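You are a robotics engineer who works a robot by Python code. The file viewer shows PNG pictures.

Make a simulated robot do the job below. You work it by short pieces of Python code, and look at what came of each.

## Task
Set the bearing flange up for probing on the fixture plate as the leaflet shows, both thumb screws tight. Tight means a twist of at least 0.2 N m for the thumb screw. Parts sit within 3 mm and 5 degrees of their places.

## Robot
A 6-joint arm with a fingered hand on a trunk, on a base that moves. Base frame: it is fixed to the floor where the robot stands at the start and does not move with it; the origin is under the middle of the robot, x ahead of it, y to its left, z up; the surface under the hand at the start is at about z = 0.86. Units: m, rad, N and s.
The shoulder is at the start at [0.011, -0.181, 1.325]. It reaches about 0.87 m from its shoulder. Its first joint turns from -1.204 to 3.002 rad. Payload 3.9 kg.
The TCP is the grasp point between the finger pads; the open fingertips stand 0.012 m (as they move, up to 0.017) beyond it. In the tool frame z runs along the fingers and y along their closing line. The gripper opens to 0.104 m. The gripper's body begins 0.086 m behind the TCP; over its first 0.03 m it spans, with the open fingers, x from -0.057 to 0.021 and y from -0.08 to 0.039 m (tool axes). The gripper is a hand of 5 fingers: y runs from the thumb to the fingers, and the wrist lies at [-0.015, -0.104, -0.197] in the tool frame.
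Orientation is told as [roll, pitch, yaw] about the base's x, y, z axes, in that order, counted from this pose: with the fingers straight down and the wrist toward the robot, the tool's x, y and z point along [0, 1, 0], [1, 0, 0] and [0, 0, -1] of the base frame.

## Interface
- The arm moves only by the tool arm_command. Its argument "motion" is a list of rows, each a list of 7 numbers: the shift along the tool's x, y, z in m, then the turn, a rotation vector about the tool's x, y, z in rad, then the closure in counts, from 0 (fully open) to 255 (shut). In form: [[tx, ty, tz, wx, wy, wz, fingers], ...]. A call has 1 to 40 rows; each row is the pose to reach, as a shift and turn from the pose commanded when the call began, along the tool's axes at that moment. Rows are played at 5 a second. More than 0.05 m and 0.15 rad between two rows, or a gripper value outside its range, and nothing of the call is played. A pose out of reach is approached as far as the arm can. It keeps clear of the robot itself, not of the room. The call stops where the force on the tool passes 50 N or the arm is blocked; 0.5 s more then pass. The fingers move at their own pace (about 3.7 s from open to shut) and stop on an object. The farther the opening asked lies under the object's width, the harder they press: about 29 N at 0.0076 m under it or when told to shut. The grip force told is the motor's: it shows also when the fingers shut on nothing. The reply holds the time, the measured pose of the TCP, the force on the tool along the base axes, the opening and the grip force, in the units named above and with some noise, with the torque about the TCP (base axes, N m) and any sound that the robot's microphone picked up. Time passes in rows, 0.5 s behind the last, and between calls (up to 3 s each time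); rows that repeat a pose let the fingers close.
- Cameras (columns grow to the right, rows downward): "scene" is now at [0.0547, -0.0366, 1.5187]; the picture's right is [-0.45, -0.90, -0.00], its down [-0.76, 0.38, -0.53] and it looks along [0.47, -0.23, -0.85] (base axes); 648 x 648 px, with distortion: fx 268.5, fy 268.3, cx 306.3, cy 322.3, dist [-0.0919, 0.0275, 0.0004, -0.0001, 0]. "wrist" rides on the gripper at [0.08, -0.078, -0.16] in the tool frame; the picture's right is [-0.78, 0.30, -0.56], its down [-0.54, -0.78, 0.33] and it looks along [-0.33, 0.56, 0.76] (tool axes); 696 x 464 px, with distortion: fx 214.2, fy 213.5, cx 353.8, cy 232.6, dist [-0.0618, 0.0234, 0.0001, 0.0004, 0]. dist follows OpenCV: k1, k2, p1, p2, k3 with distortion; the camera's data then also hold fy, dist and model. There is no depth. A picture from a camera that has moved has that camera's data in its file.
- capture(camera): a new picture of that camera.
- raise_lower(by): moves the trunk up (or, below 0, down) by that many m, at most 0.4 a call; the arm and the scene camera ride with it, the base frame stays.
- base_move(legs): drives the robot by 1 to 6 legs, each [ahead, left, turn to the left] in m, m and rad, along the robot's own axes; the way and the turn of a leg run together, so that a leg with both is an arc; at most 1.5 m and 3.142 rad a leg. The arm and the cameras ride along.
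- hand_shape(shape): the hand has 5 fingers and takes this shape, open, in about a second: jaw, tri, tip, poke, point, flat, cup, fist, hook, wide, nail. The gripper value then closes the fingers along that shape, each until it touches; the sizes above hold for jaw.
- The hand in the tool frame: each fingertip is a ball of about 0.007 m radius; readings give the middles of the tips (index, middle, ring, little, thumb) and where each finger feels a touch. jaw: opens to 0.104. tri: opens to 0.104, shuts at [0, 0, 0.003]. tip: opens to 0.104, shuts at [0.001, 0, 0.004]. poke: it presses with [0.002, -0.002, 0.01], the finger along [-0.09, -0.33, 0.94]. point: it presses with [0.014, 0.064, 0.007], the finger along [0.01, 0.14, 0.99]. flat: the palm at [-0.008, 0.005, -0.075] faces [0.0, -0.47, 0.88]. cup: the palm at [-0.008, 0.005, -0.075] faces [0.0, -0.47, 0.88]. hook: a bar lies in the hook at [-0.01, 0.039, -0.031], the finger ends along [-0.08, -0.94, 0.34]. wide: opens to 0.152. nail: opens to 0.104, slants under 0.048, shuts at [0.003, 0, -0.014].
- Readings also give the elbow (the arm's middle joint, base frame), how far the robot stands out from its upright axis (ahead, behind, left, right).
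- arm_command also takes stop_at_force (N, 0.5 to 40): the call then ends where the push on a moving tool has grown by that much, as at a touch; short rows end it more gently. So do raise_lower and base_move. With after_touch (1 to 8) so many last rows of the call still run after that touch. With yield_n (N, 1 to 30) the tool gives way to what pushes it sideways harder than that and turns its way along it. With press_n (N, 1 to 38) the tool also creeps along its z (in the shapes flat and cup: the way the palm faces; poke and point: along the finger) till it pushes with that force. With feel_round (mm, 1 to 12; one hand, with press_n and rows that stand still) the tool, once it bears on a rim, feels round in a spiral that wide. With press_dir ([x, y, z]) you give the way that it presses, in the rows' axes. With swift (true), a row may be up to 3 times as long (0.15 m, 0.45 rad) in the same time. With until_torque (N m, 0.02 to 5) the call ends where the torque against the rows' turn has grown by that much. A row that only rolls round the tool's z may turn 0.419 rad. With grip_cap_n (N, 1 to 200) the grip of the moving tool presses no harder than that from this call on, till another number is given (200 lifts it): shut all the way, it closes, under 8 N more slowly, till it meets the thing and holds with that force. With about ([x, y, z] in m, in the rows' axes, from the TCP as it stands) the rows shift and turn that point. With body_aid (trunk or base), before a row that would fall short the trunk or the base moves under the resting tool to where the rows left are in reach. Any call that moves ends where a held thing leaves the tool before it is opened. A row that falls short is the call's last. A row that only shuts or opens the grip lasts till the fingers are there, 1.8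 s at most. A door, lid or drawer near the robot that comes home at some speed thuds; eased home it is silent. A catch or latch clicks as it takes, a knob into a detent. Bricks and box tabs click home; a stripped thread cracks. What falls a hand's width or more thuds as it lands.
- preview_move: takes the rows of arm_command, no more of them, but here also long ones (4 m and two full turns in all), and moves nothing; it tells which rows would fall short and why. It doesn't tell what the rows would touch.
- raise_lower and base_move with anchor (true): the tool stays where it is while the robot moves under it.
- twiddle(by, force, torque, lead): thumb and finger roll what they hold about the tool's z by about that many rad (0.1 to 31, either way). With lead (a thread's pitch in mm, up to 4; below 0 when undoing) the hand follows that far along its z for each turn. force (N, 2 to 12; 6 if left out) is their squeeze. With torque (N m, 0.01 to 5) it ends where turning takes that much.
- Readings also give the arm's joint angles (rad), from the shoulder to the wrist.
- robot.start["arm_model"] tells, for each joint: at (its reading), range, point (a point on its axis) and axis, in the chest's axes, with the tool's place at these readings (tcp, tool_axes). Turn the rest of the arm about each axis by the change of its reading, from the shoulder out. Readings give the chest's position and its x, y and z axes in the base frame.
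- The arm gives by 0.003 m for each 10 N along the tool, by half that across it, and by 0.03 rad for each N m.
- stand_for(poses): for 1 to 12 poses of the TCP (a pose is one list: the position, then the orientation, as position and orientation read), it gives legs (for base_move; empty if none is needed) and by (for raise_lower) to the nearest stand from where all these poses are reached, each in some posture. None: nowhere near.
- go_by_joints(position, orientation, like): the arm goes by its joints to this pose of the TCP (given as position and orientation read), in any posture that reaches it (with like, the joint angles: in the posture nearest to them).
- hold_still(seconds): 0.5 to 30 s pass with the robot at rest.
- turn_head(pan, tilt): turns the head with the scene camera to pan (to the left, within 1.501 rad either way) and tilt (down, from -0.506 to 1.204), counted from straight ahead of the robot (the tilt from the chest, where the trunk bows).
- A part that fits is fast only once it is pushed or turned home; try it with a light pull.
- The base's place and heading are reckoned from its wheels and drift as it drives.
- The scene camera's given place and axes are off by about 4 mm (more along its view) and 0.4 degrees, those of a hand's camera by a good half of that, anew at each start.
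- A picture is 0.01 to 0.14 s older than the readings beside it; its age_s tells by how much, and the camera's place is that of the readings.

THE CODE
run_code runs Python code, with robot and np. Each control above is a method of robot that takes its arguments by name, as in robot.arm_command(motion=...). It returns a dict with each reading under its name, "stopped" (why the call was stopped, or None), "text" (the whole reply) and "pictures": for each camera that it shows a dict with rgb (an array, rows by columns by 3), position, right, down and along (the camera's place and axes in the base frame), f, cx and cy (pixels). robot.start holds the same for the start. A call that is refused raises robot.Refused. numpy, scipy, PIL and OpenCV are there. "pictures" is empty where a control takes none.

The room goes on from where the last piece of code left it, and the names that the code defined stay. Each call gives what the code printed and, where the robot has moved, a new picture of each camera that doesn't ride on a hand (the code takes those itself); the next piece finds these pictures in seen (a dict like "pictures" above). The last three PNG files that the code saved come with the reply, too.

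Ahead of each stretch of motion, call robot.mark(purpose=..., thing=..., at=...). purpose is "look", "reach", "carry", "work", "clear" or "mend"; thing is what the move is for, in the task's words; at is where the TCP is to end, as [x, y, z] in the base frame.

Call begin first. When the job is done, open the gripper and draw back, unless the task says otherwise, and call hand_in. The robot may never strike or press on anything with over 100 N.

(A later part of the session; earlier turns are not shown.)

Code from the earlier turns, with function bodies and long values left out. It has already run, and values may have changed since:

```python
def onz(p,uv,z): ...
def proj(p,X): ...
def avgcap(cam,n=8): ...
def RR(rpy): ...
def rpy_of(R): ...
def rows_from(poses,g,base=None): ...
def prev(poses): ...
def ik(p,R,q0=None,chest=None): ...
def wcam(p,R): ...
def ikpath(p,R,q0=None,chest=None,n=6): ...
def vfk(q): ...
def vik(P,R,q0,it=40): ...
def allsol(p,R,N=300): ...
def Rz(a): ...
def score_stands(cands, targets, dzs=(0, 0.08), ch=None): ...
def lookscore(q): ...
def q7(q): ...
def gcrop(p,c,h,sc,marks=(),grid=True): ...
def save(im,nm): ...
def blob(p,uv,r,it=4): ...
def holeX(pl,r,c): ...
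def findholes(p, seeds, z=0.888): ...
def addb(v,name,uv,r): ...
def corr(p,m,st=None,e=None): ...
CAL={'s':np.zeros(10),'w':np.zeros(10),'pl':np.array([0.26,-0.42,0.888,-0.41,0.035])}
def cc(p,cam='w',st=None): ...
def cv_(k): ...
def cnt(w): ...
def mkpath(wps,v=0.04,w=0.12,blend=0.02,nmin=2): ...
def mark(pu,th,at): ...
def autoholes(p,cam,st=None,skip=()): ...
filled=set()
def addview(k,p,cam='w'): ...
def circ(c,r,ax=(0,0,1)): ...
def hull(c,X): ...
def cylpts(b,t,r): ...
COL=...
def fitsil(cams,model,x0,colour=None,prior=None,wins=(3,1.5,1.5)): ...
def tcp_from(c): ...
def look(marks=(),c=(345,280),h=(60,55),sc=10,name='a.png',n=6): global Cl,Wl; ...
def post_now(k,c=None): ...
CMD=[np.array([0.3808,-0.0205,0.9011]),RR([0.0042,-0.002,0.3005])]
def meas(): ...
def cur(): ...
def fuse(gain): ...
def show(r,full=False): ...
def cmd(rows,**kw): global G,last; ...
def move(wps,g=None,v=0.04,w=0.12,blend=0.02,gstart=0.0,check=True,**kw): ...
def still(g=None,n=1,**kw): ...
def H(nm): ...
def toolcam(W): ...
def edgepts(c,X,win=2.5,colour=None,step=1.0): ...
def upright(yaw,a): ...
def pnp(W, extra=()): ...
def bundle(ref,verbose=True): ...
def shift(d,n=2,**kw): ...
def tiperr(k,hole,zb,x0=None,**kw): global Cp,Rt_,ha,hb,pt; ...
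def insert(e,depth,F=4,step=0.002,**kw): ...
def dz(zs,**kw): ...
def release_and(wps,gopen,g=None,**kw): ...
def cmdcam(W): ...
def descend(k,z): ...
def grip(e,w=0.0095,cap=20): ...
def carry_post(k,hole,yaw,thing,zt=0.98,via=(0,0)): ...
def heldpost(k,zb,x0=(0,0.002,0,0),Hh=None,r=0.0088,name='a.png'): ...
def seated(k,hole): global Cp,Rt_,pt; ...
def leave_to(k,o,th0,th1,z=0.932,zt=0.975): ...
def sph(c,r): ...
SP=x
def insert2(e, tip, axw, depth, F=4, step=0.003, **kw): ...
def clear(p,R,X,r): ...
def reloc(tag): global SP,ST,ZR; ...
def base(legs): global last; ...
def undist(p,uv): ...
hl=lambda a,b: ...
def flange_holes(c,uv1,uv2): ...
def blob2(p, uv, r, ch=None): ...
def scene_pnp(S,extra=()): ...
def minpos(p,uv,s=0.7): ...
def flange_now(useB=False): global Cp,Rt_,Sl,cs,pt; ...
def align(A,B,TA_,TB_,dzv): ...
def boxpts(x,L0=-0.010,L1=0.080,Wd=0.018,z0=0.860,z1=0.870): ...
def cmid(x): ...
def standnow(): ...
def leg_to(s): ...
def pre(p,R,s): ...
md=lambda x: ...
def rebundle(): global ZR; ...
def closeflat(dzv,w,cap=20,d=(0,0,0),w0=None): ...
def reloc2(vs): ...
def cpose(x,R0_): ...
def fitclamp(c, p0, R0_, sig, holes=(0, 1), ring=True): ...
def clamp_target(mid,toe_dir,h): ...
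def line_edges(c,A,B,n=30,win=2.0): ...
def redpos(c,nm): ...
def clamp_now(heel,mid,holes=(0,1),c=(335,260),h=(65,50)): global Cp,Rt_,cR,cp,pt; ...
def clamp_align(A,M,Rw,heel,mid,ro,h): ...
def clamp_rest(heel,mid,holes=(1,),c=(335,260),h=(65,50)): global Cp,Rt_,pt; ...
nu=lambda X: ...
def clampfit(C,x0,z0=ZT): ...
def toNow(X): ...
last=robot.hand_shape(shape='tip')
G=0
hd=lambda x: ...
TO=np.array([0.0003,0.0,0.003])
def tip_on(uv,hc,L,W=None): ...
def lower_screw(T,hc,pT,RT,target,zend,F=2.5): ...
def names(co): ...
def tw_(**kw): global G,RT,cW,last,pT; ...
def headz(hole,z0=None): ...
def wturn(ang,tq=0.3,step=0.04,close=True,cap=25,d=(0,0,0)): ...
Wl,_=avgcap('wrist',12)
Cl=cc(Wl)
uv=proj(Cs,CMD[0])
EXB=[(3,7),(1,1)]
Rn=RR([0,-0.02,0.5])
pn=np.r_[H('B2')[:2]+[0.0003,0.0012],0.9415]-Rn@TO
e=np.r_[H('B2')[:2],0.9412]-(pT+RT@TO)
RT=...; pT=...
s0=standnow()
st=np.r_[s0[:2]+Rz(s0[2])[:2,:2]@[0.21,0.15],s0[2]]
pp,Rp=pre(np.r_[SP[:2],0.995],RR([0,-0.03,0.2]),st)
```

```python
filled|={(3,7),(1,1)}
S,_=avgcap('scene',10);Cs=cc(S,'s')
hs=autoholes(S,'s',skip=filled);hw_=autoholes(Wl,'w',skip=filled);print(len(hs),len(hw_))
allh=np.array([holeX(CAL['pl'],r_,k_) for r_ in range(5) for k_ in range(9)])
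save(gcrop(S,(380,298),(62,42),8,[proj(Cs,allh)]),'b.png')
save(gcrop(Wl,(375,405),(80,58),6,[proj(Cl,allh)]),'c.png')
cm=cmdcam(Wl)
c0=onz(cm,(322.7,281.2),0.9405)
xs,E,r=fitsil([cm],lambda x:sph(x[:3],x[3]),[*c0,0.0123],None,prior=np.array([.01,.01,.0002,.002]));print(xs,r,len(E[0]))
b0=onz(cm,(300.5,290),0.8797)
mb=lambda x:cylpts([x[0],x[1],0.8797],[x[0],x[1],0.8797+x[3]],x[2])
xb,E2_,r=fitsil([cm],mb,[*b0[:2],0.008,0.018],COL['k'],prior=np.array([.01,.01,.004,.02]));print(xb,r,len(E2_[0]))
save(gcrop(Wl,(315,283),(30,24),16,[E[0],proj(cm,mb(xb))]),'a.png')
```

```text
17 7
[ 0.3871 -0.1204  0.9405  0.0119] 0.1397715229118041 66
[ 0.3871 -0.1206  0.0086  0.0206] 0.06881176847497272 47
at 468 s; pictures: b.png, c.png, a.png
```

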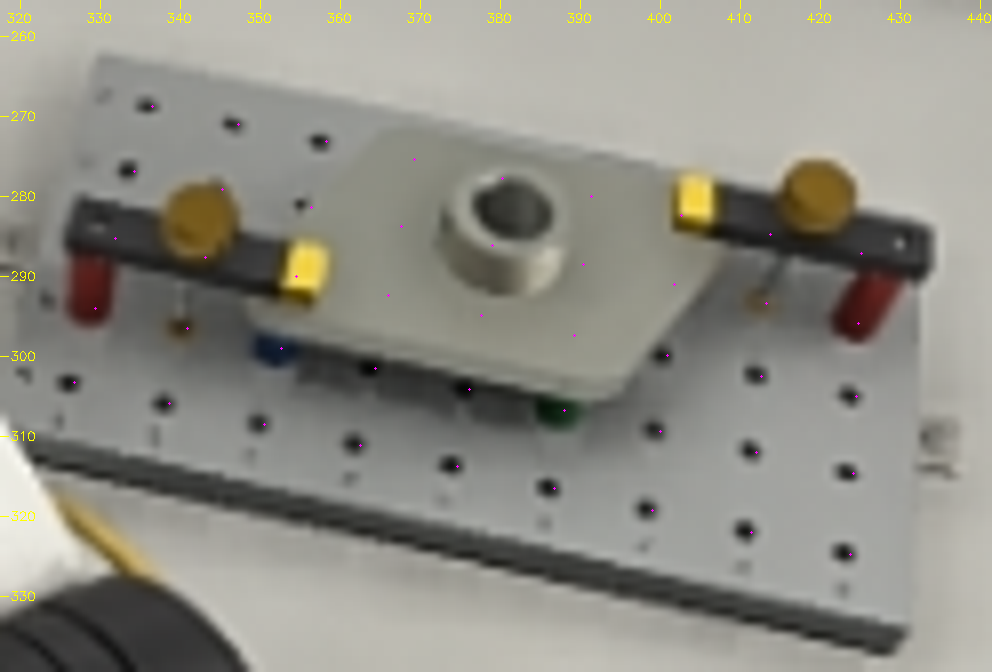

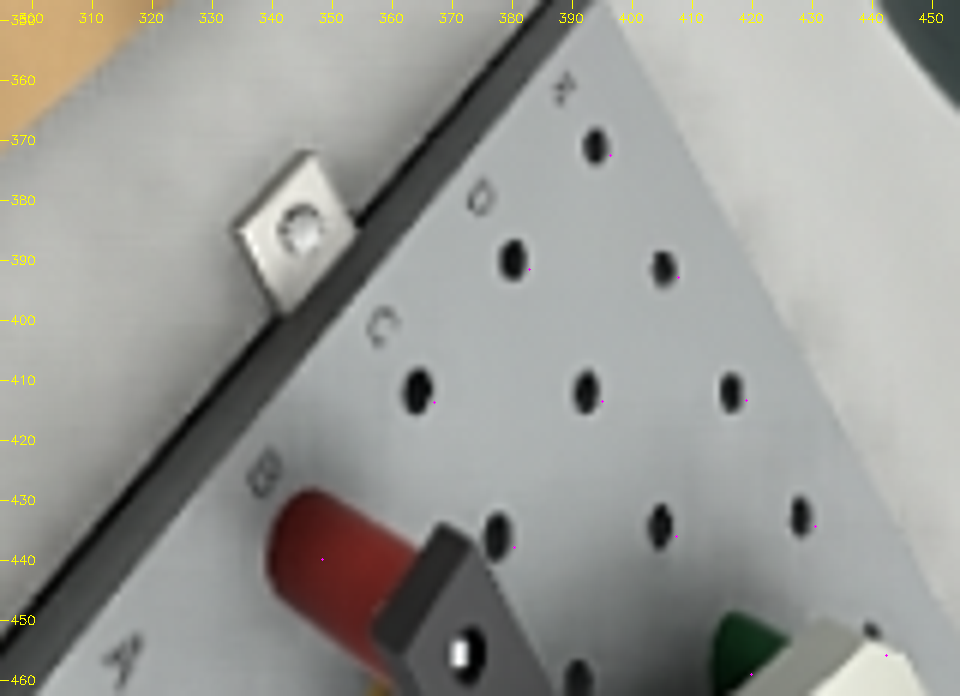

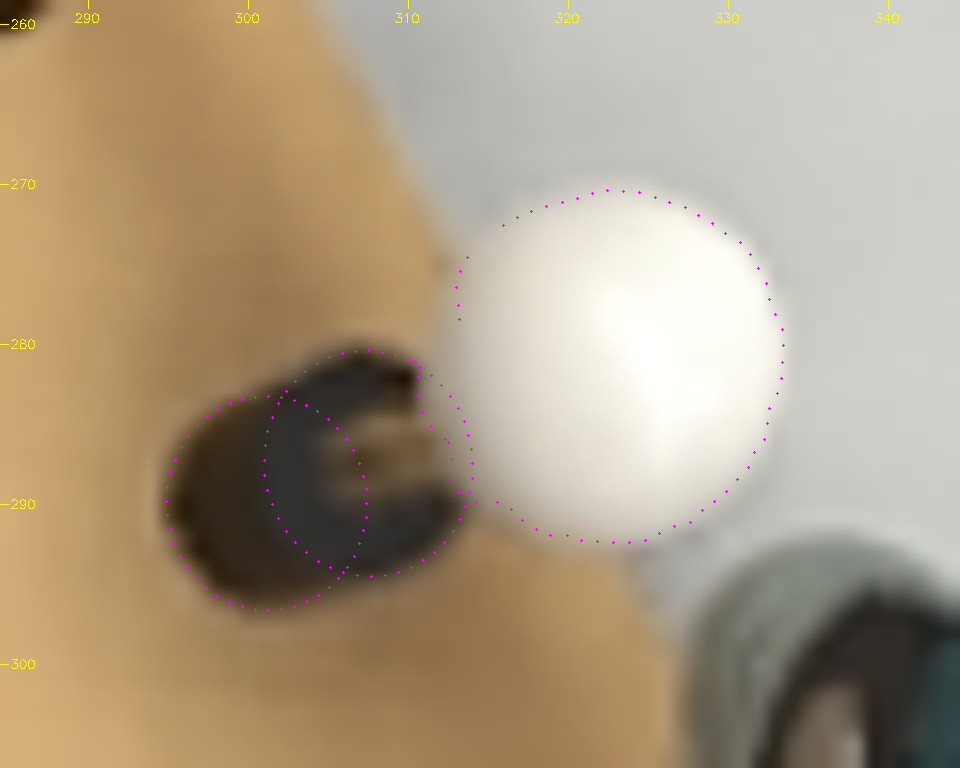

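```python
reloc2([(Cs,hs),(cm,hw_)]);print(SP,H('E2'))
TS=np.array([0.0005,-0.0003,0.0028])
Rn=RR([0,-0.03,0.2]);pg=np.array([0.3871+0.001,-0.1205+0.0003,0.9405])-Rn@TS;p_=CMD[0].copy()
mark('reach','datum sphere',pg)
zs=[p_[2]-0.006,0.975,0.964,0.956,0.950,0.946,pg[2]]
cmd(rows_from([(np.r_[pg[:2],z],Rn) for z in zs],G))
look(c=(335,275),h=(45,38),sc=11)
def ballfit():
    cm=cmdcam(Wl)
    xs,E,r=fitsil([cm],lambda x:sph(x[:3],x[3]),[0.3871,-0.1205,0.9405,0.012],None,prior=np.array([.01,.01,.0002,.002]),wins=(4,2,1.5));print(xs,r,len(E[0]))
    x2,E2_,r=fitsil([cm],mb,xb,COL['k'],prior=np.array([.01,.01,.004,.02]));print(x2,r,len(E2_[0]))
    print('ball in tool',CMD[1].T@(xs[:3]-CMD[0]))
    save(gcrop(Wl,(335,275),(40,32),13,[E[0],proj(cm,mb(x2))]),'a.png');return xs,x2
xs,x2=ballfit();print(last['fingertips'])
```

```text
plate change [0.0014 0.0033 0.     0.0067 0.    ]
[ 0.3854 -0.1226  0.9405  0.0123] [ 0.3666 -0.3414  0.8795]
t 470.1 p [0.389, -0.1222, 0.9451] o [0.001, -0.033, 0.207] F [-0.4, 0.2, 0.0] M [-0.01, -0.02, 0.0] w 0.0436 gf 0.1 stop None
    meas-cmd mm [ 0.  -2.   1.5] mrad [-0.7 -3.1  5. ]
tcp [ 0.3878 -0.1231  0.9444] [-0.0037 -0.0327  0.2032]
[ 0.3865 -0.1201  0.9405  0.0124] 0.1517547100667746 50
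[ 0.3869 -0.1203  0.0087  0.0194] 0.08020640457234986 54
ball in tool [ 0.0014 -0.0018  0.0031]
[[0.0002, 0.0281, 0.0042], [-0.0091, -0.0034, -0.0477], [-0.0252, -0.0068, -0.0547], [-0.0365, -0.0083, -0.0622], [-0.0001, -0.0292, 0.0029]]
at 470 s; pictures: scene, a.png
```

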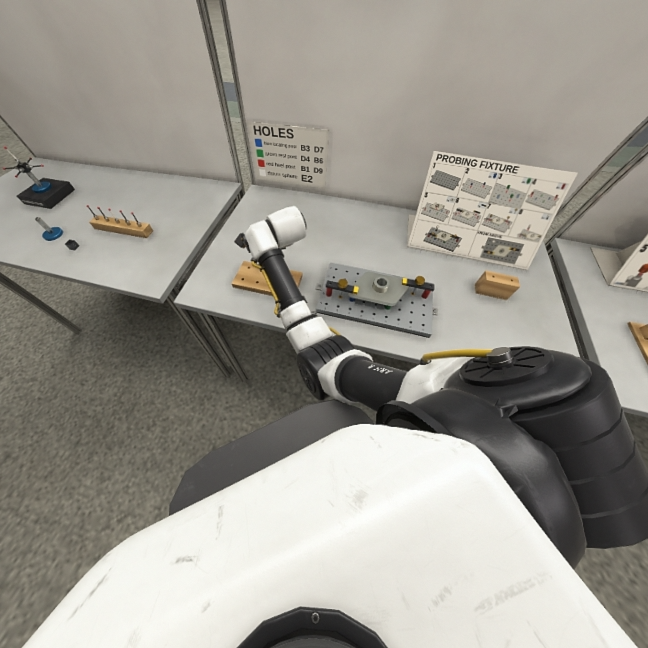

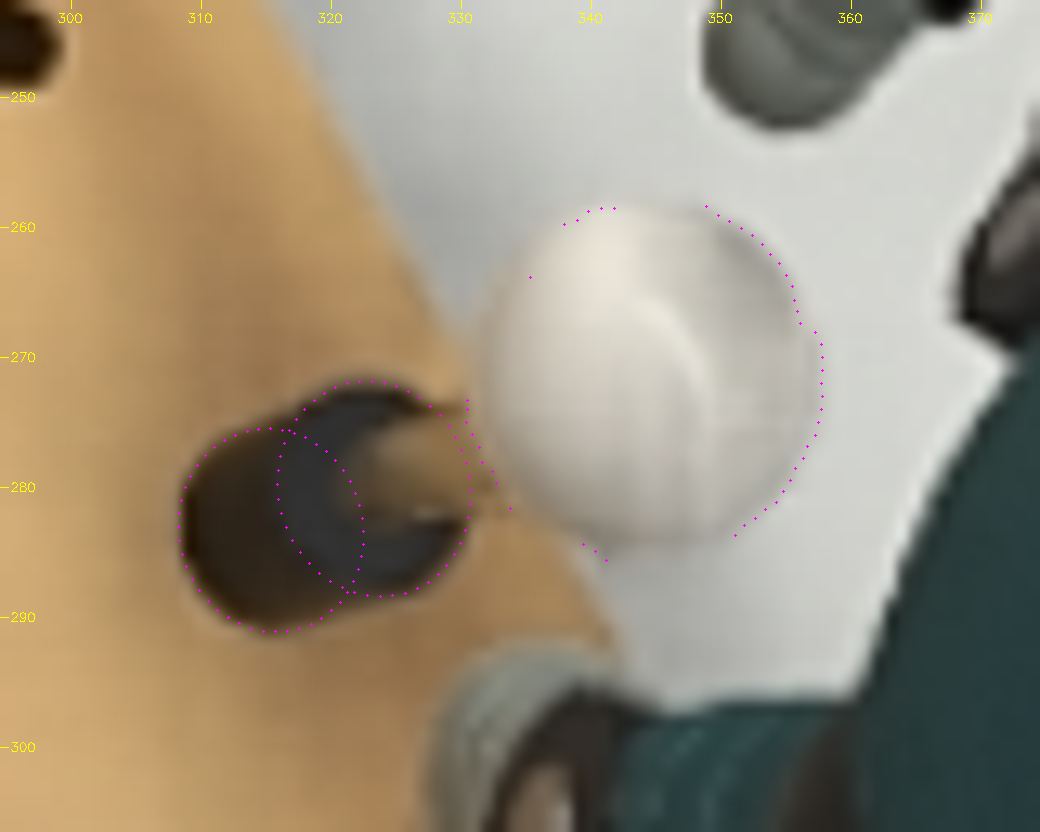

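```python
d=[0.0006,-0.0010,0.0012]
cmd([[*d,0,0,0,g_] for g_ in (cnt(0.032),255,255)],grip_cap_n=7)
print(last['fingertips'])
look(c=(335,275),h=(45,38),sc=11);xs,x2=ballfit()
bt=CMD[1].T@(xs[:3]-CMD[0])
if last['grip_width']>0.017 and np.linalg.norm(last['wrist_force'][:2])<2.5 and abs(bt[0])<0.0025:
    mark('carry','datum sphere',np.r_[H('E2')[:2],0.943])
    dz([0.002,0.005,0.009,0.014,0.020,0.026],stop_at_force=5)
    look(c=(332,277),h=(38,30),sc=14,name='b.png');print(last['fingertips'])
```

```text
t 472.2 p [0.388, -0.1214, 0.9441] o [0.001, -0.033, 0.207] F [-0.5, 0.0, -0.1] M [-0.03, 0.03, 0.03] w 0.0221 gf 7.0 stop None
    mean force: [0.16, -0.04, 0.19]
    touch: [[0.0006, 0.0119, 0.004], -, -, -, [-0.0008, -0.0127, 0.0038]]
    meas-cmd mm [-0.3 -1.5  1. ] mrad [ 0.4 -2.1  3.4]
[[-0.0001, 0.0168, 0.004], [-0.0074, -0.003, -0.0543], [-0.0252, -0.0065, -0.0617], [-0.0352, -0.007, -0.0669], [0.0, -0.0175, 0.0037]]
tcp [ 0.3861 -0.1231  0.9428] [-0.0018 -0.0327  0.2023]
[ 0.3866 -0.1204  0.9405  0.0123] 0.11291025066304883 57
[ 0.3866 -0.1206  0.0087  0.0199] 0.09849159089174009 55
ball in tool [ 0.0009 -0.0006  0.0022]
t 473.9 p [0.3875, -0.1203, 0.9697] o [0.001, -0.033, 0.207] F [0.2, -0.4, -0.4] M [-0.01, 0.03, 0.01] w 0.0211 gf 7.3 stop None
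    touch: [[0.0, 0.0114, 0.0047], -, -, -, [0.0007, -0.0129, 0.0035]]
    meas-cmd mm [-0.1 -0.3  0.8] mrad [ 0.2 -1.7  3.2]
tcp [ 0.3869 -0.1225  0.9692] [-0.0021 -0.0329  0.2036]
[[-0.0001, 0.0168, 0.004], [-0.0085, -0.0019, -0.0592], [-0.0247, -0.0048, -0.0659], [-0.0368, -0.0047, -0.0703], [0.0, -0.0175, 0.0037]]
at 474 s; pictures: scene, a.png, b.png
```

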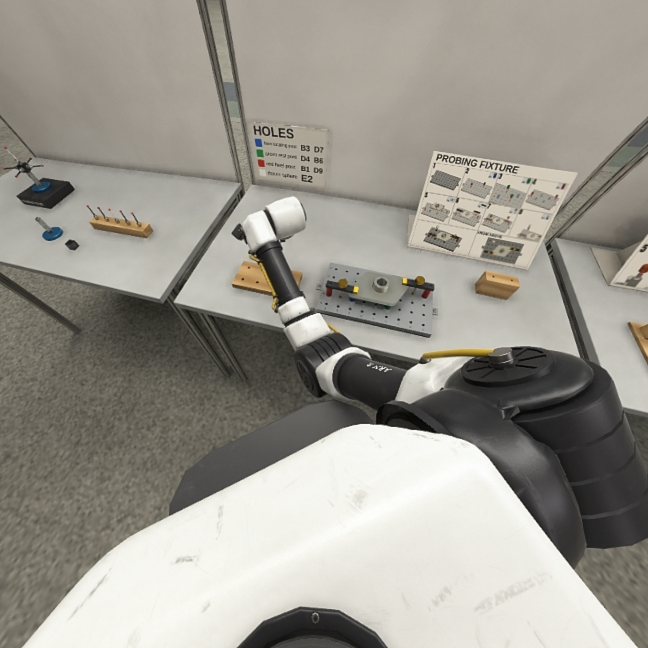

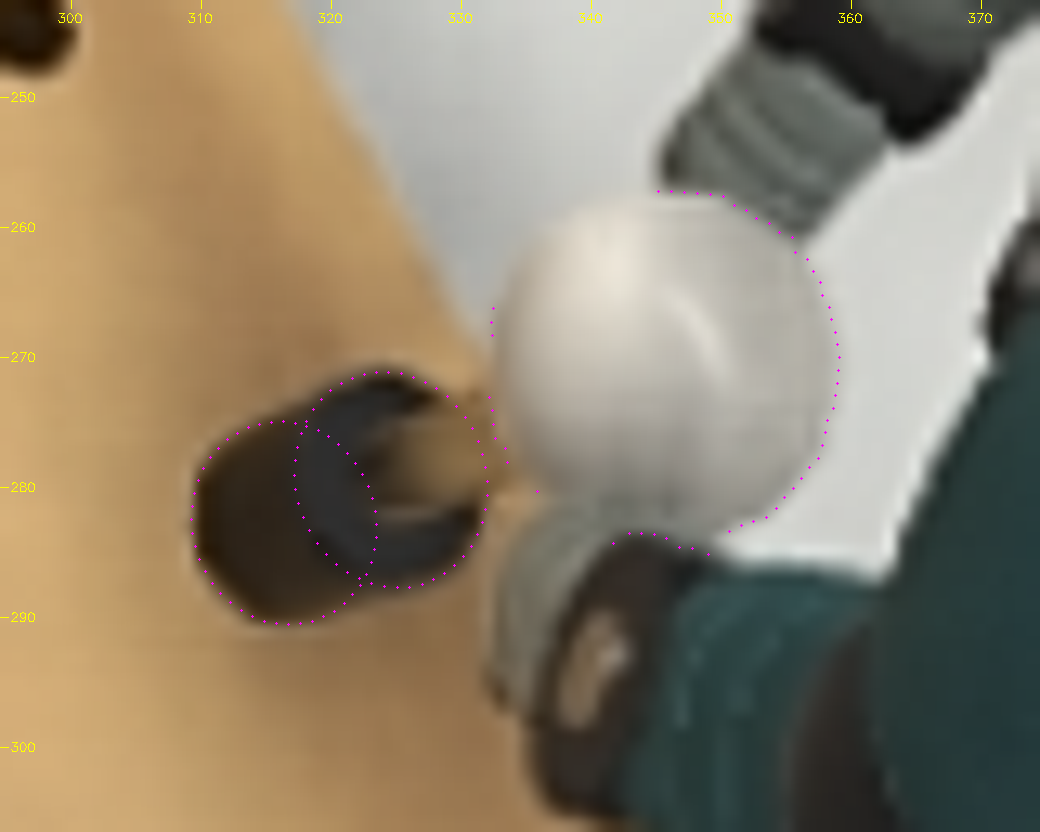

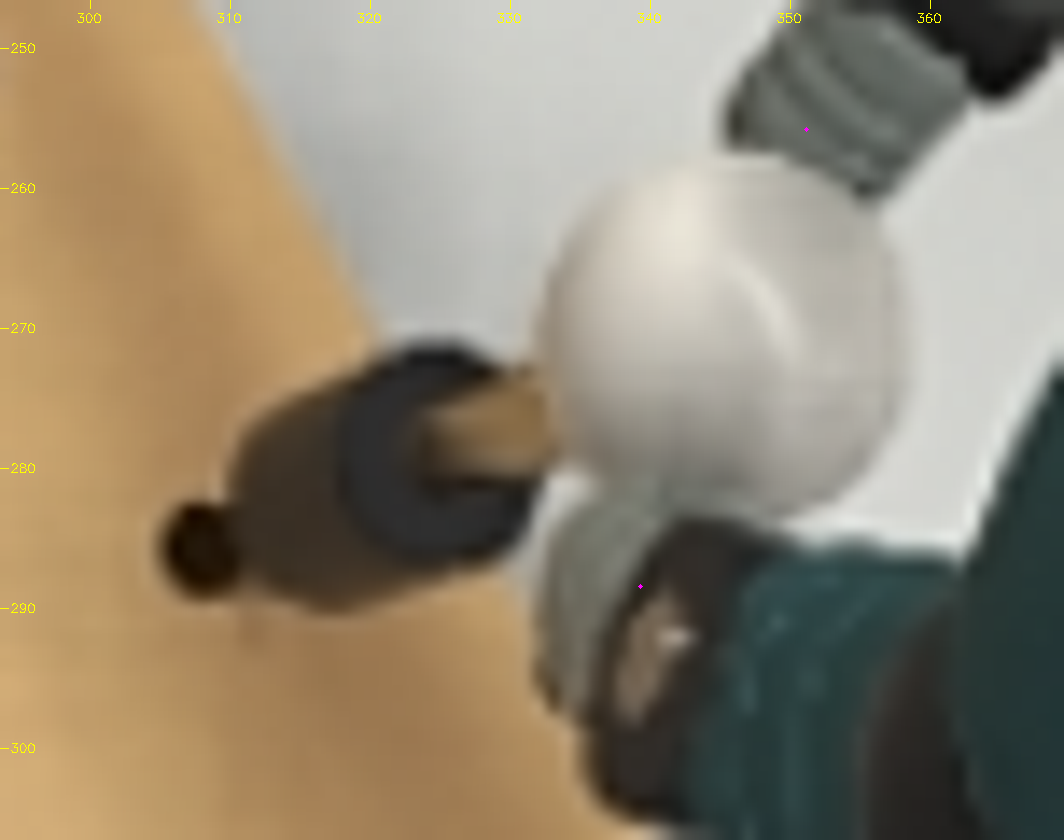

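```python
LB_=0.0608
def heldsph(b0=None,show_=True):
    tc=toolcam(Wl)
    xs,E,r=fitsil([tc],lambda x:sph(x[:3],x[3]),[0.0005,-0.0003,0.003,0.0123],None,prior=np.array([.002,.002,.0002,.0005]),wins=(2,1.5));c=xs[:3]
    def geo(x): a=np.array([x[0],x[1],1.]);a/=np.linalg.norm(a);return c+a*LB_,a
    def md(x): b,a=geo(x);return cylpts(b,b-a*0.0199,x[2])
    x,E2_,r2=fitsil([tc],md,[0,-0.03,0.0087],COL['k'],prior=np.array([.2,.2,.001]))
    b,a=geo(x);print('ball',xs,r.round(2),len(E[0]),'foot',b,'axis',a,x[2].round(4),r2.round(2),len(E2_[0]))
    return c,b,a,proj(tc,md(x))
bc,bb,ba,uvm=heldsph();print('world axis',CMD[1]@ba)
Rn=upright(-0.1,ba);pE=np.r_[H('E2')[:2],0.8795+0.019]-Rn@bb
move([(np.r_[(pE[:2]*0.85+CMD[0][:2]*0.15),0.973],upright(-0.06,ba)),(pE,Rn)],v=0.03,blend=0.02)
look(c=(332,277),h=(38,30),sc=14);cW,pT,RT=pnp(Wl,extra=[(4,1)])
bc,bb,ba,uvm=heldsph();print('foot',pT+RT@bb,'tip',pT+RT@(bb+0.011*ba),'axis',RT@ba,H('E2'))
save(gcrop(Wl,(325,277),(45,34),11,[uvm,proj(cW,circ(H('E2'),0.0033))]),'a.png')
save(gcrop(Wl,(320,290),(120,90),4,[proj(cW,H('E2'))]),'b.png')
```

```text
ball [ 0.0007 -0.0004  0.003   0.0124] 0.17 70 foot [-0.0001 -0.0017  0.0638] axis [-0.0123 -0.0212  0.9997] 0.0088 0.09 43
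world axis [ 0.0128 -0.0104 -0.9999]
t 476.4 p [0.3673, -0.3445, 0.9641] o [0.013, -0.015, -0.101] F [1.4, -1.2, -1.5] M [0.01, -0.02, -0.01] w 0.0211 gf 6.7 stop None
    touch: [[-0.0004, 0.0119, 0.0043], -, -, -, [0.0005, -0.0129, 0.0032]]
    meas-cmd mm [-0.3 -1.7  0.9] mrad [ 0.8  5.7 -1.9]
tcp [ 0.3659 -0.3432  0.9623] [ 0.0122 -0.0158 -0.103 ]
pnp n 14 rms 0.04 e [-0.0002  0.0003  0.0007  0.0006 -0.0004  0.0051] tcp [ 0.3661 -0.3425  0.963 ] [ 0.0129 -0.0162 -0.098 ] tcp-cmd mm [-0.7  0.1  0.4]
ball [ 0.0006 -0.0002  0.003   0.0123] 0.18 51 foot [-0.0002 -0.0015  0.0638] axis [-0.0128 -0.0209  0.9997] 0.0088 0.07 49
foot [ 0.3657 -0.3418  0.8992] tip [ 0.3657 -0.3418  0.8882] axis [-0.0047  0.0006 -1.    ] [ 0.3666 -0.3414  0.8795]
at 476 s; pictures: scene, a.png, b.png
```

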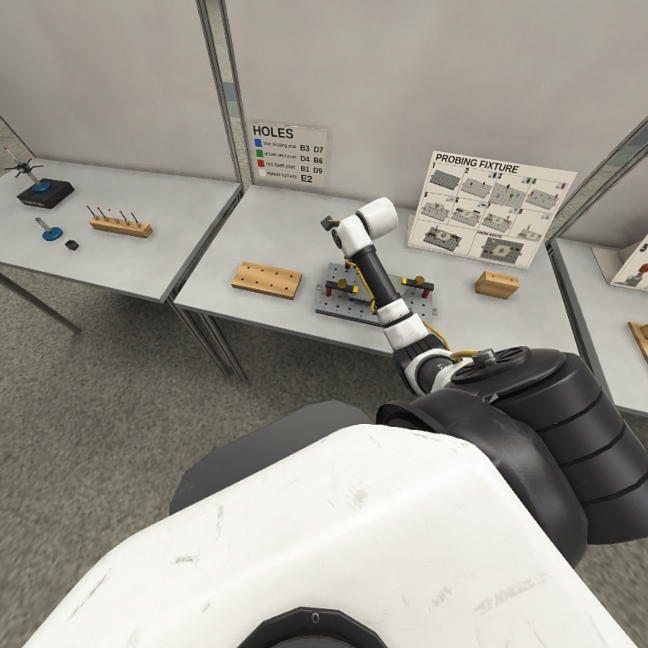

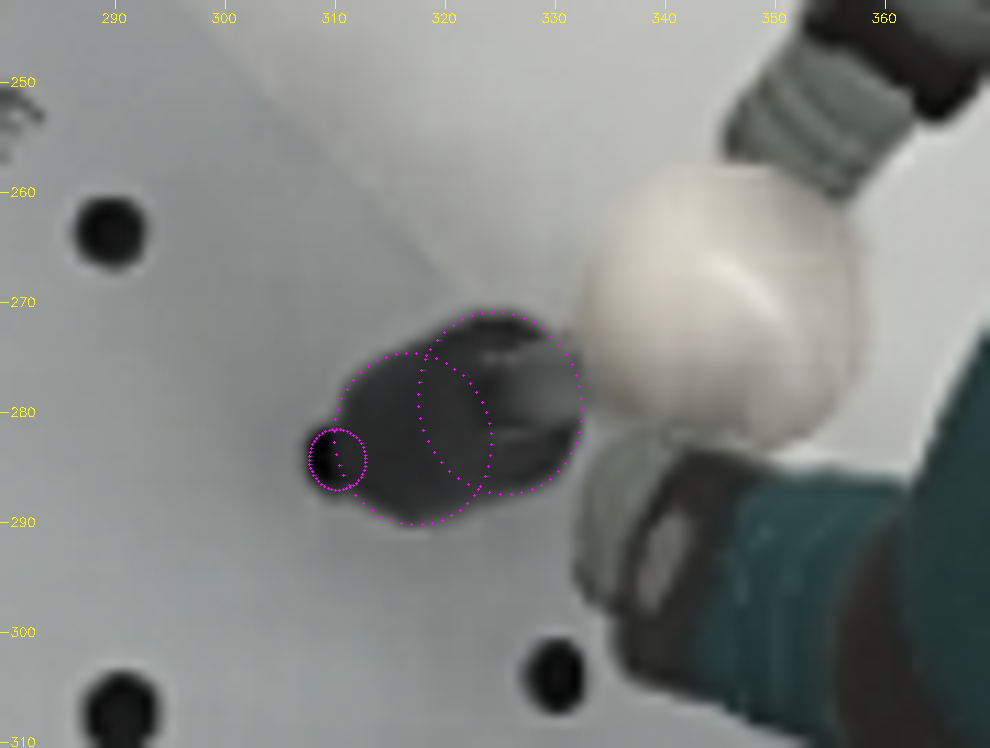

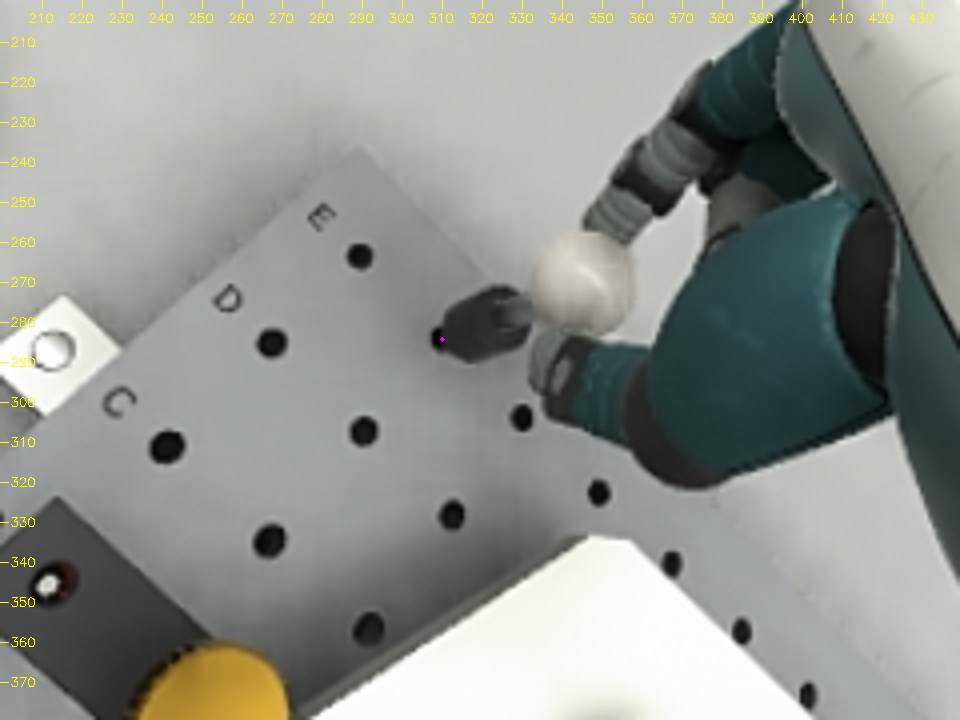

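```python
insert((-0.0006,-0.0001),0.022,F=3.5,step=0.002)
look(c=(332,277),h=(38,30),sc=14);cW,pT,RT=pnp(Wl,extra=[(4,1)])
bc,bb,ba,uvm=heldsph();print('foot',pT+RT@bb,'ball',pT+RT@bc,'axis',RT@ba,H('E2'))
save(gcrop(Wl,(325,277),(45,34),11,[uvm,proj(cW,circ(H('E2'),0.0088))]),'a.png')
```

```text
t 479.6 p [0.3671, -0.3424, 0.9426] o [0.012, -0.016, -0.104] F [0.6, 0.9, 0.5] M [0.01, 0.03, 0.01] w 0.0215 gf 6.9 stop stopped in row 12: the force on the tool changed by as much as was asked; the commanded pose now lies on the row's line, as far along as the tool got
    touch: [[-0.0003, 0.0118, 0.0037], -, -, -, [-0.0003, -0.0129, 0.0032]]
    stopped in row 12: the force on the tool changed by as much as was asked; the commanded pose now lies on the row's line, as far along as the tool got
    meas-cmd mm [-1.  -1.   2.5] mrad [-0.6  4.1 -2.5]
tcp [ 0.3659 -0.3445  0.9435] [ 0.0109 -0.0154 -0.1023]
pnp n 11 rms 0.12 e [ 0.0007  0.0011 -0.0006  0.0013  0.001   0.0027] tcp [ 0.3667 -0.3429  0.9427] [ 0.012  -0.0143 -0.0995] tcp-cmd mm [ 0.2  0.5 -0.3]
ball [ 0.0005 -0.0002  0.003   0.0123] 0.21 64 foot [ 0.0003 -0.001   0.0638] axis [-0.0037 -0.0141  0.9999] 0.0088 0.07 55
foot [ 0.3667 -0.3419  0.8789] ball [ 0.3666 -0.3424  0.9397] axis [ 0.001   0.0082 -1.    ] [ 0.3666 -0.3414  0.8795]
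at 480 s; pictures: scene, a.png
```

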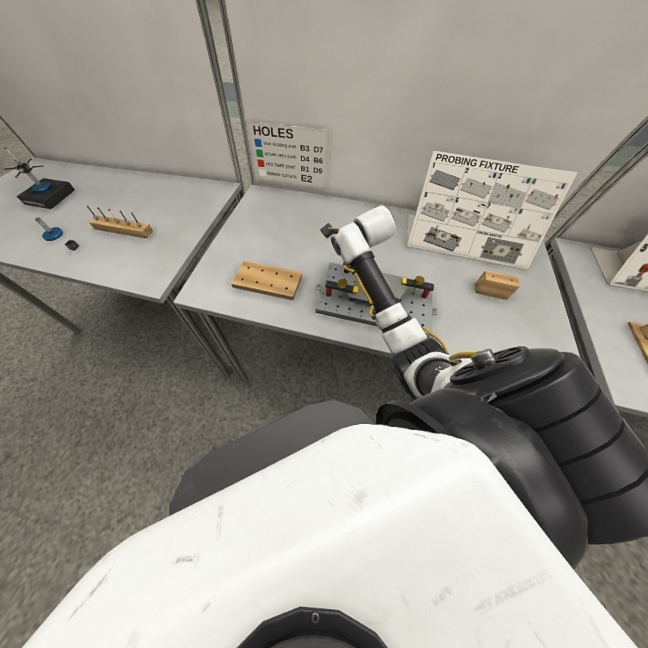

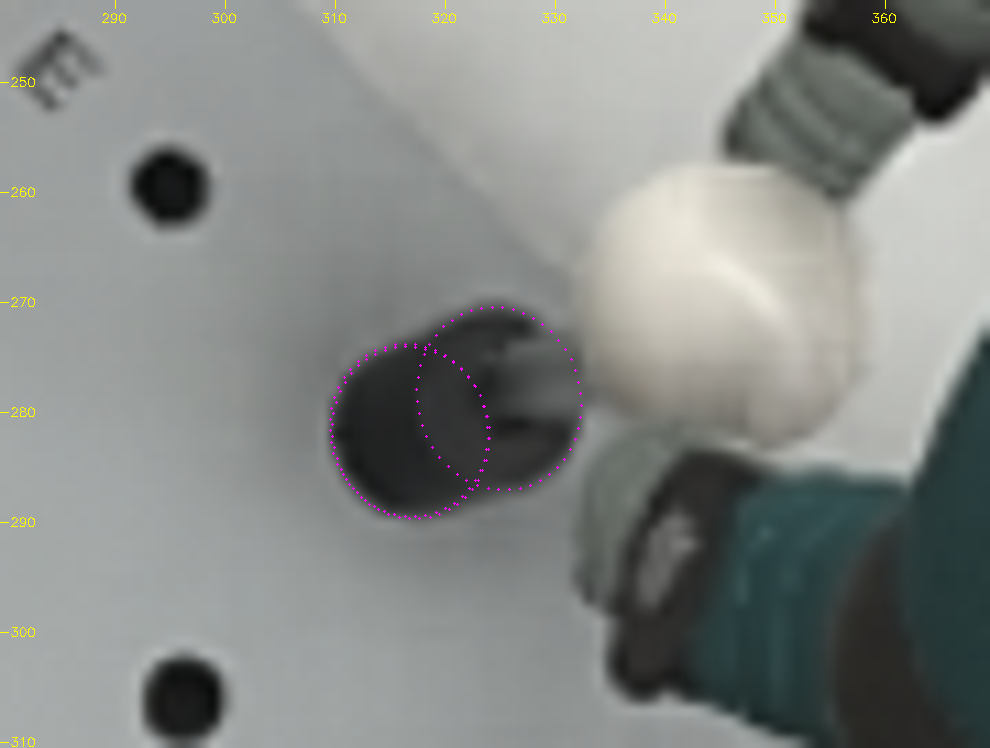

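```python
pf=np.array([0.29,-0.58,1.07])
mark('clear','datum sphere',pf)
release_and([(CMD[0]+[0,0,0.055],CMD[1]),(pf,[0,0,-0.45])],cnt(0.045),g=0)
Wl,_=avgcap('wrist',12);Cl=cc(Wl);filled|={(4,1)};cW,pT,RT=pnp(Wl)
S,_=avgcap('scene',12);Cs=scene_pnp(S)
uv=proj(cW,H('C5')+[0,0,0.03]);print(uv)
tops=np.array([H('B2')+[0,0,0.0675],H('D8')+[0,0,0.0675],H('E2')+[0,0,0.0608],H('C5')+[0,0,0.0615],H('B1')+[0,0,0.0497],H('D9')+[0,0,0.0497]])
save(gcrop(Wl,uv,(125,115),4,[proj(cW,tops)]),'a.png')
save(gcrop(S,(380,290),(66,48),8,[proj(Cs,tops)]),'b.png')
save(gcrop(S,(490,210),(90,62),6,[]),'c.png')
```

```text
Traceback (most recent call last):
  File "code129", line 3, in <module>
    release_and([(CMD[0]+[0,0,0.055],CMD[1]),(pf,[0,0,-0.45])],cnt(0.045),g=0)
    ~~~~~~~~~~~^^^^^^^^^^^^^^^^^^^^^^^^^^^^^^^^^^^^^^^^^^^^^^^^^^^^^^^^^^^^^^^
  File "code31", line 7, in release_and
    if 'would fall short: row' in t: raise RuntimeError(t)
                                     ^^^^^^^^^^^^^^^^^^^^^
RuntimeError: would fall short: row 8, 9, 10, 11 (row 8: the arm can't take that pose from this posture; short by 0.028 m and 0.035 rad; the last pose is in reach with the trunk moved by -0.3 m; with body_aid the robot looks for a place from which the rows are in reach)
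fingertips at the last pose, as now bent (base frame): [[0.306, -0.586, 1.065], [0.285, -0.585, 1.128], [0.274, -0.599, 1.134], [0.269, -0.61, 1.14], [0.274, -0.571, 1.066]]
at 480 s; pictures: scene
```

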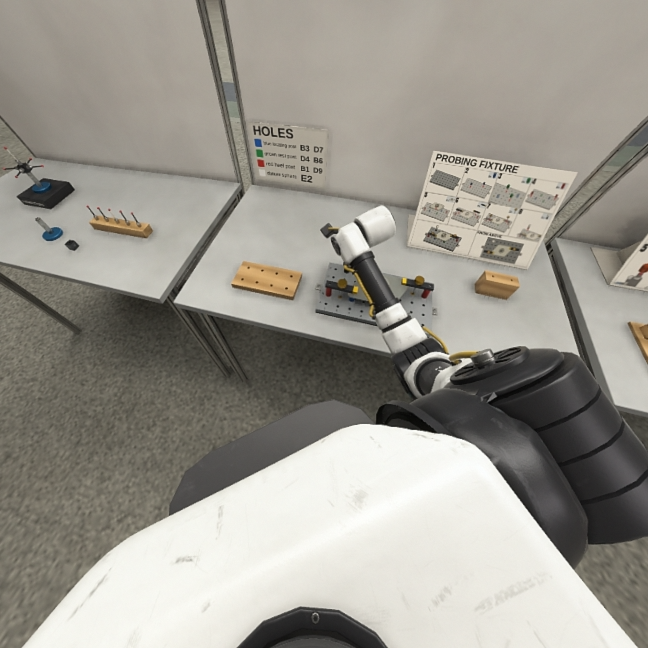

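```python
for pf,o in [([0.29,-0.58,1.07],[0,-0.3,-0.45]),([0.29,-0.56,1.09],[0,-0.4,-0.6]),([0.30,-0.50,1.07],[0,-0.2,-0.45]),([0.30,-0.18,1.08],[0,-0.2,0.0]),([0.28,-0.34,1.09],[0,-0.3,-0.2])]:
    ps=mkpath([(CMD[0]+[0,0,0.055],CMD[1]),(np.array(pf),o)],blend=0.02)
    print(pf,o,robot.preview_move(motion=rows_from(ps,100))['text'][:90])
```

```text
[0.29, -0.58, 1.07] [0, -0.3, -0.45] would fall short: row 7, 8, 9, 10 (row 7: the arm can't take that pose from this posture; 
[0.29, -0.56, 1.09] [0, -0.4, -0.6] would fall short: row 7, 8, 9, 10 (row 7: the arm can't take that pose from this posture; 
[0.3, -0.5, 1.07] [0, -0.2, -0.45] would fall short: row 7, 8 (row 7: the arm can't take that pose from this posture; short b
[0.3, -0.18, 1.08] [0, -0.2, 0.0] would fall short: row 9 (row 9: the arm would meet the robot's body; short by 0.005 m and 
[0.28, -0.34, 1.09] [0, -0.3, -0.2] every row is in reach
fingertips at the last pose, as now bent (base frame): [[0.297, -0.3
at 480 s; pictures: scene
```

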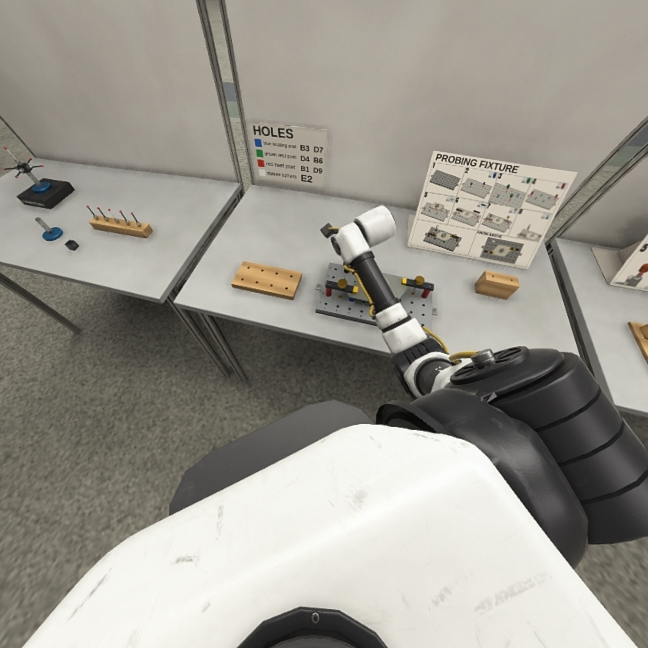

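```python
for pf,o in [([0.31,-0.19,1.08],[0,-0.15,0.2]),([0.30,-0.23,1.08],[0,-0.2,0.05]),([0.28,-0.34,1.09],[0,-0.3,-0.2])]:
    ps=mkpath([(CMD[0]+[0,0,0.055],CMD[1]),(np.array(pf),o)],blend=0.02)
    if robot.preview_move(motion=rows_from(ps,100))['text'].startswith('every'): break
print(pf,o);mark('clear','datum sphere',np.array(pf))
release_and([(CMD[0]+[0,0,0.055],CMD[1]),(np.array(pf),o)],cnt(0.045),g=0)
Wl,_=avgcap('wrist',12);Cl=cc(Wl);filled|={(4,1)}
S,_=avgcap('scene',12);Cs=scene_pnp(S)
tops=np.array([H('B2')+[0,0,0.0675],H('D8')+[0,0,0.0675],H('E2')+[0,0,0.0608],H('C5')+[0,0,0.0615],H('B1')+[0,0,0.0497],H('D9')+[0,0,0.0497]])
save(gcrop(S,(380,290),(66,48),8,[proj(Cs,tops)]),'b.png')
save(gcrop(S,(490,210),(90,62),6,[]),'c.png')
cW,pT,RT=pnp(Wl);uv=proj(cW,H('C5')+[0,0,0.03]);print(uv)
save(gcrop(Wl,(uv[0],min(uv[1],464-90)),(110,90),5,[proj(cW,tops)]),'a.png')
```

```text
[0.31, -0.19, 1.08] [0, -0.15, 0.2]
t 483.6 p [0.3087, -0.1899, 1.0804] o [-0.004, -0.153, 0.199] F [-0.3, -0.1, 1.0] M [-0.01, -0.02, -0.02] w 0.0984 gf 0.1 stop None
    meas-cmd mm [-1.6  0.3 -0. ] mrad [-2.6 -3.5 -2.9]
scene n 14 0.09
pnp n 6 rms 0.04 e [-0.001  -0.0003  0.     -0.0001 -0.0009  0.0048] tcp [ 0.3075 -0.1893  1.0797] [-0.0027 -0.1536  0.2009] tcp-cmd mm [-2.1  0.7 -0.3]
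[377.2537 418.7384]
at 484 s; pictures: scene, b.png, c.png, a.png
```

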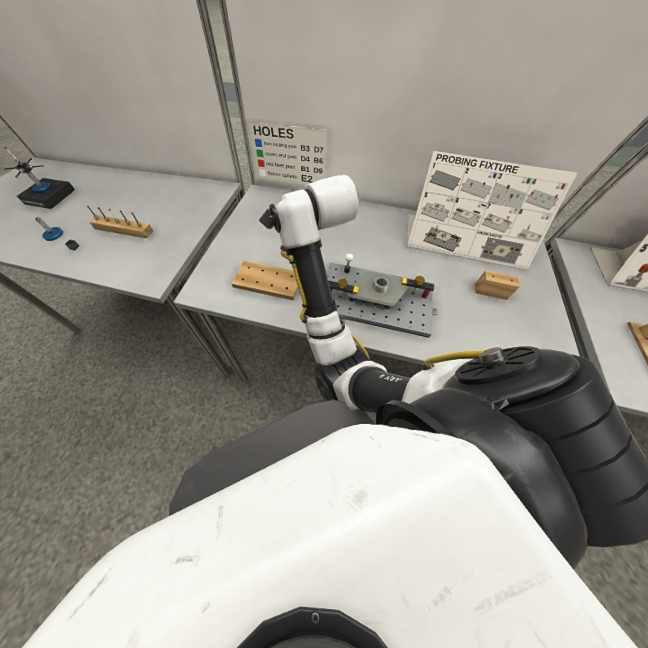

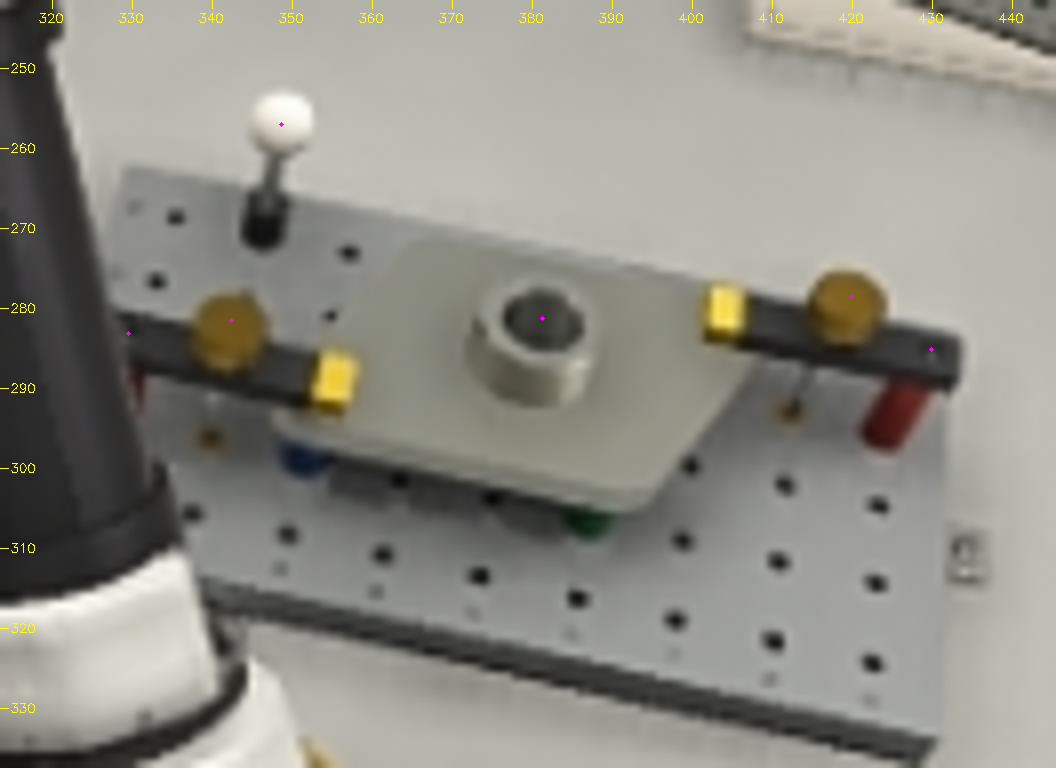

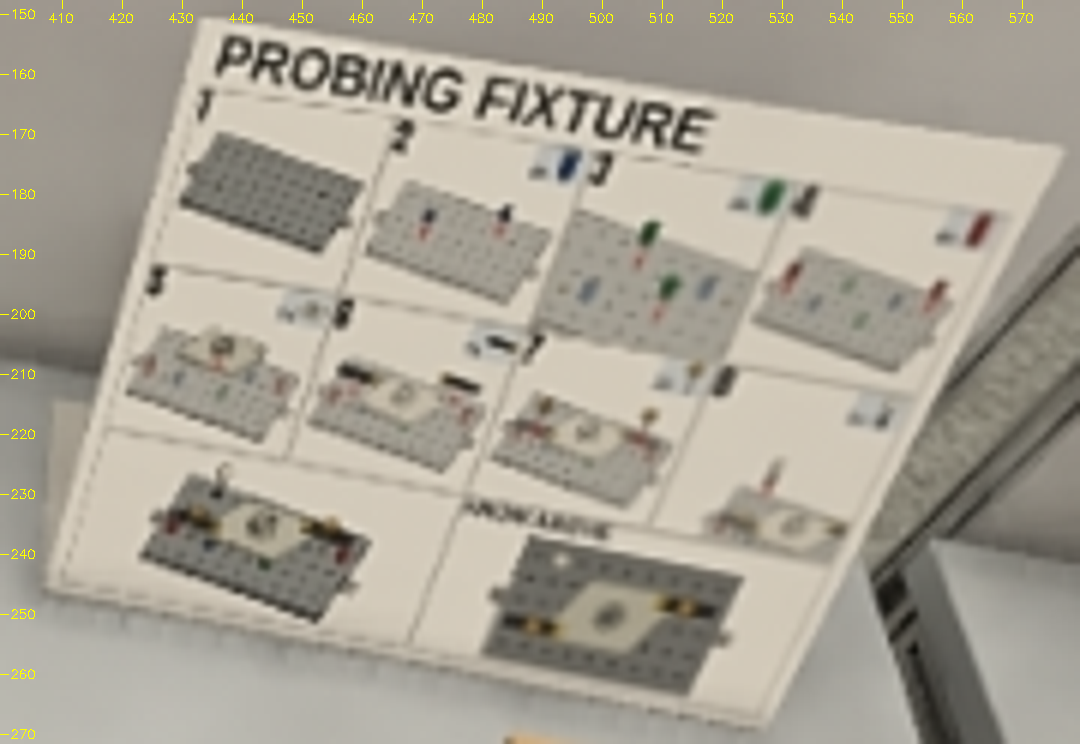

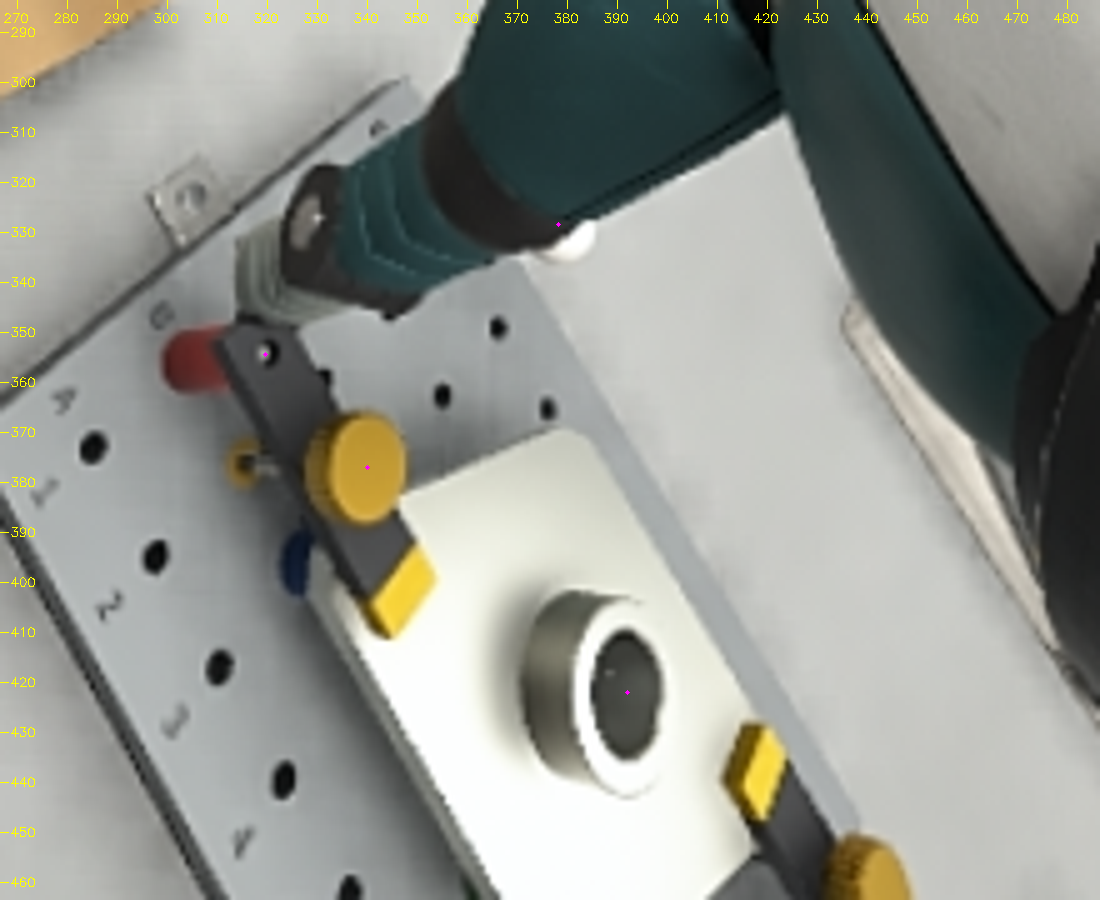

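Request:
hand_in()

```text
Handed in.
```

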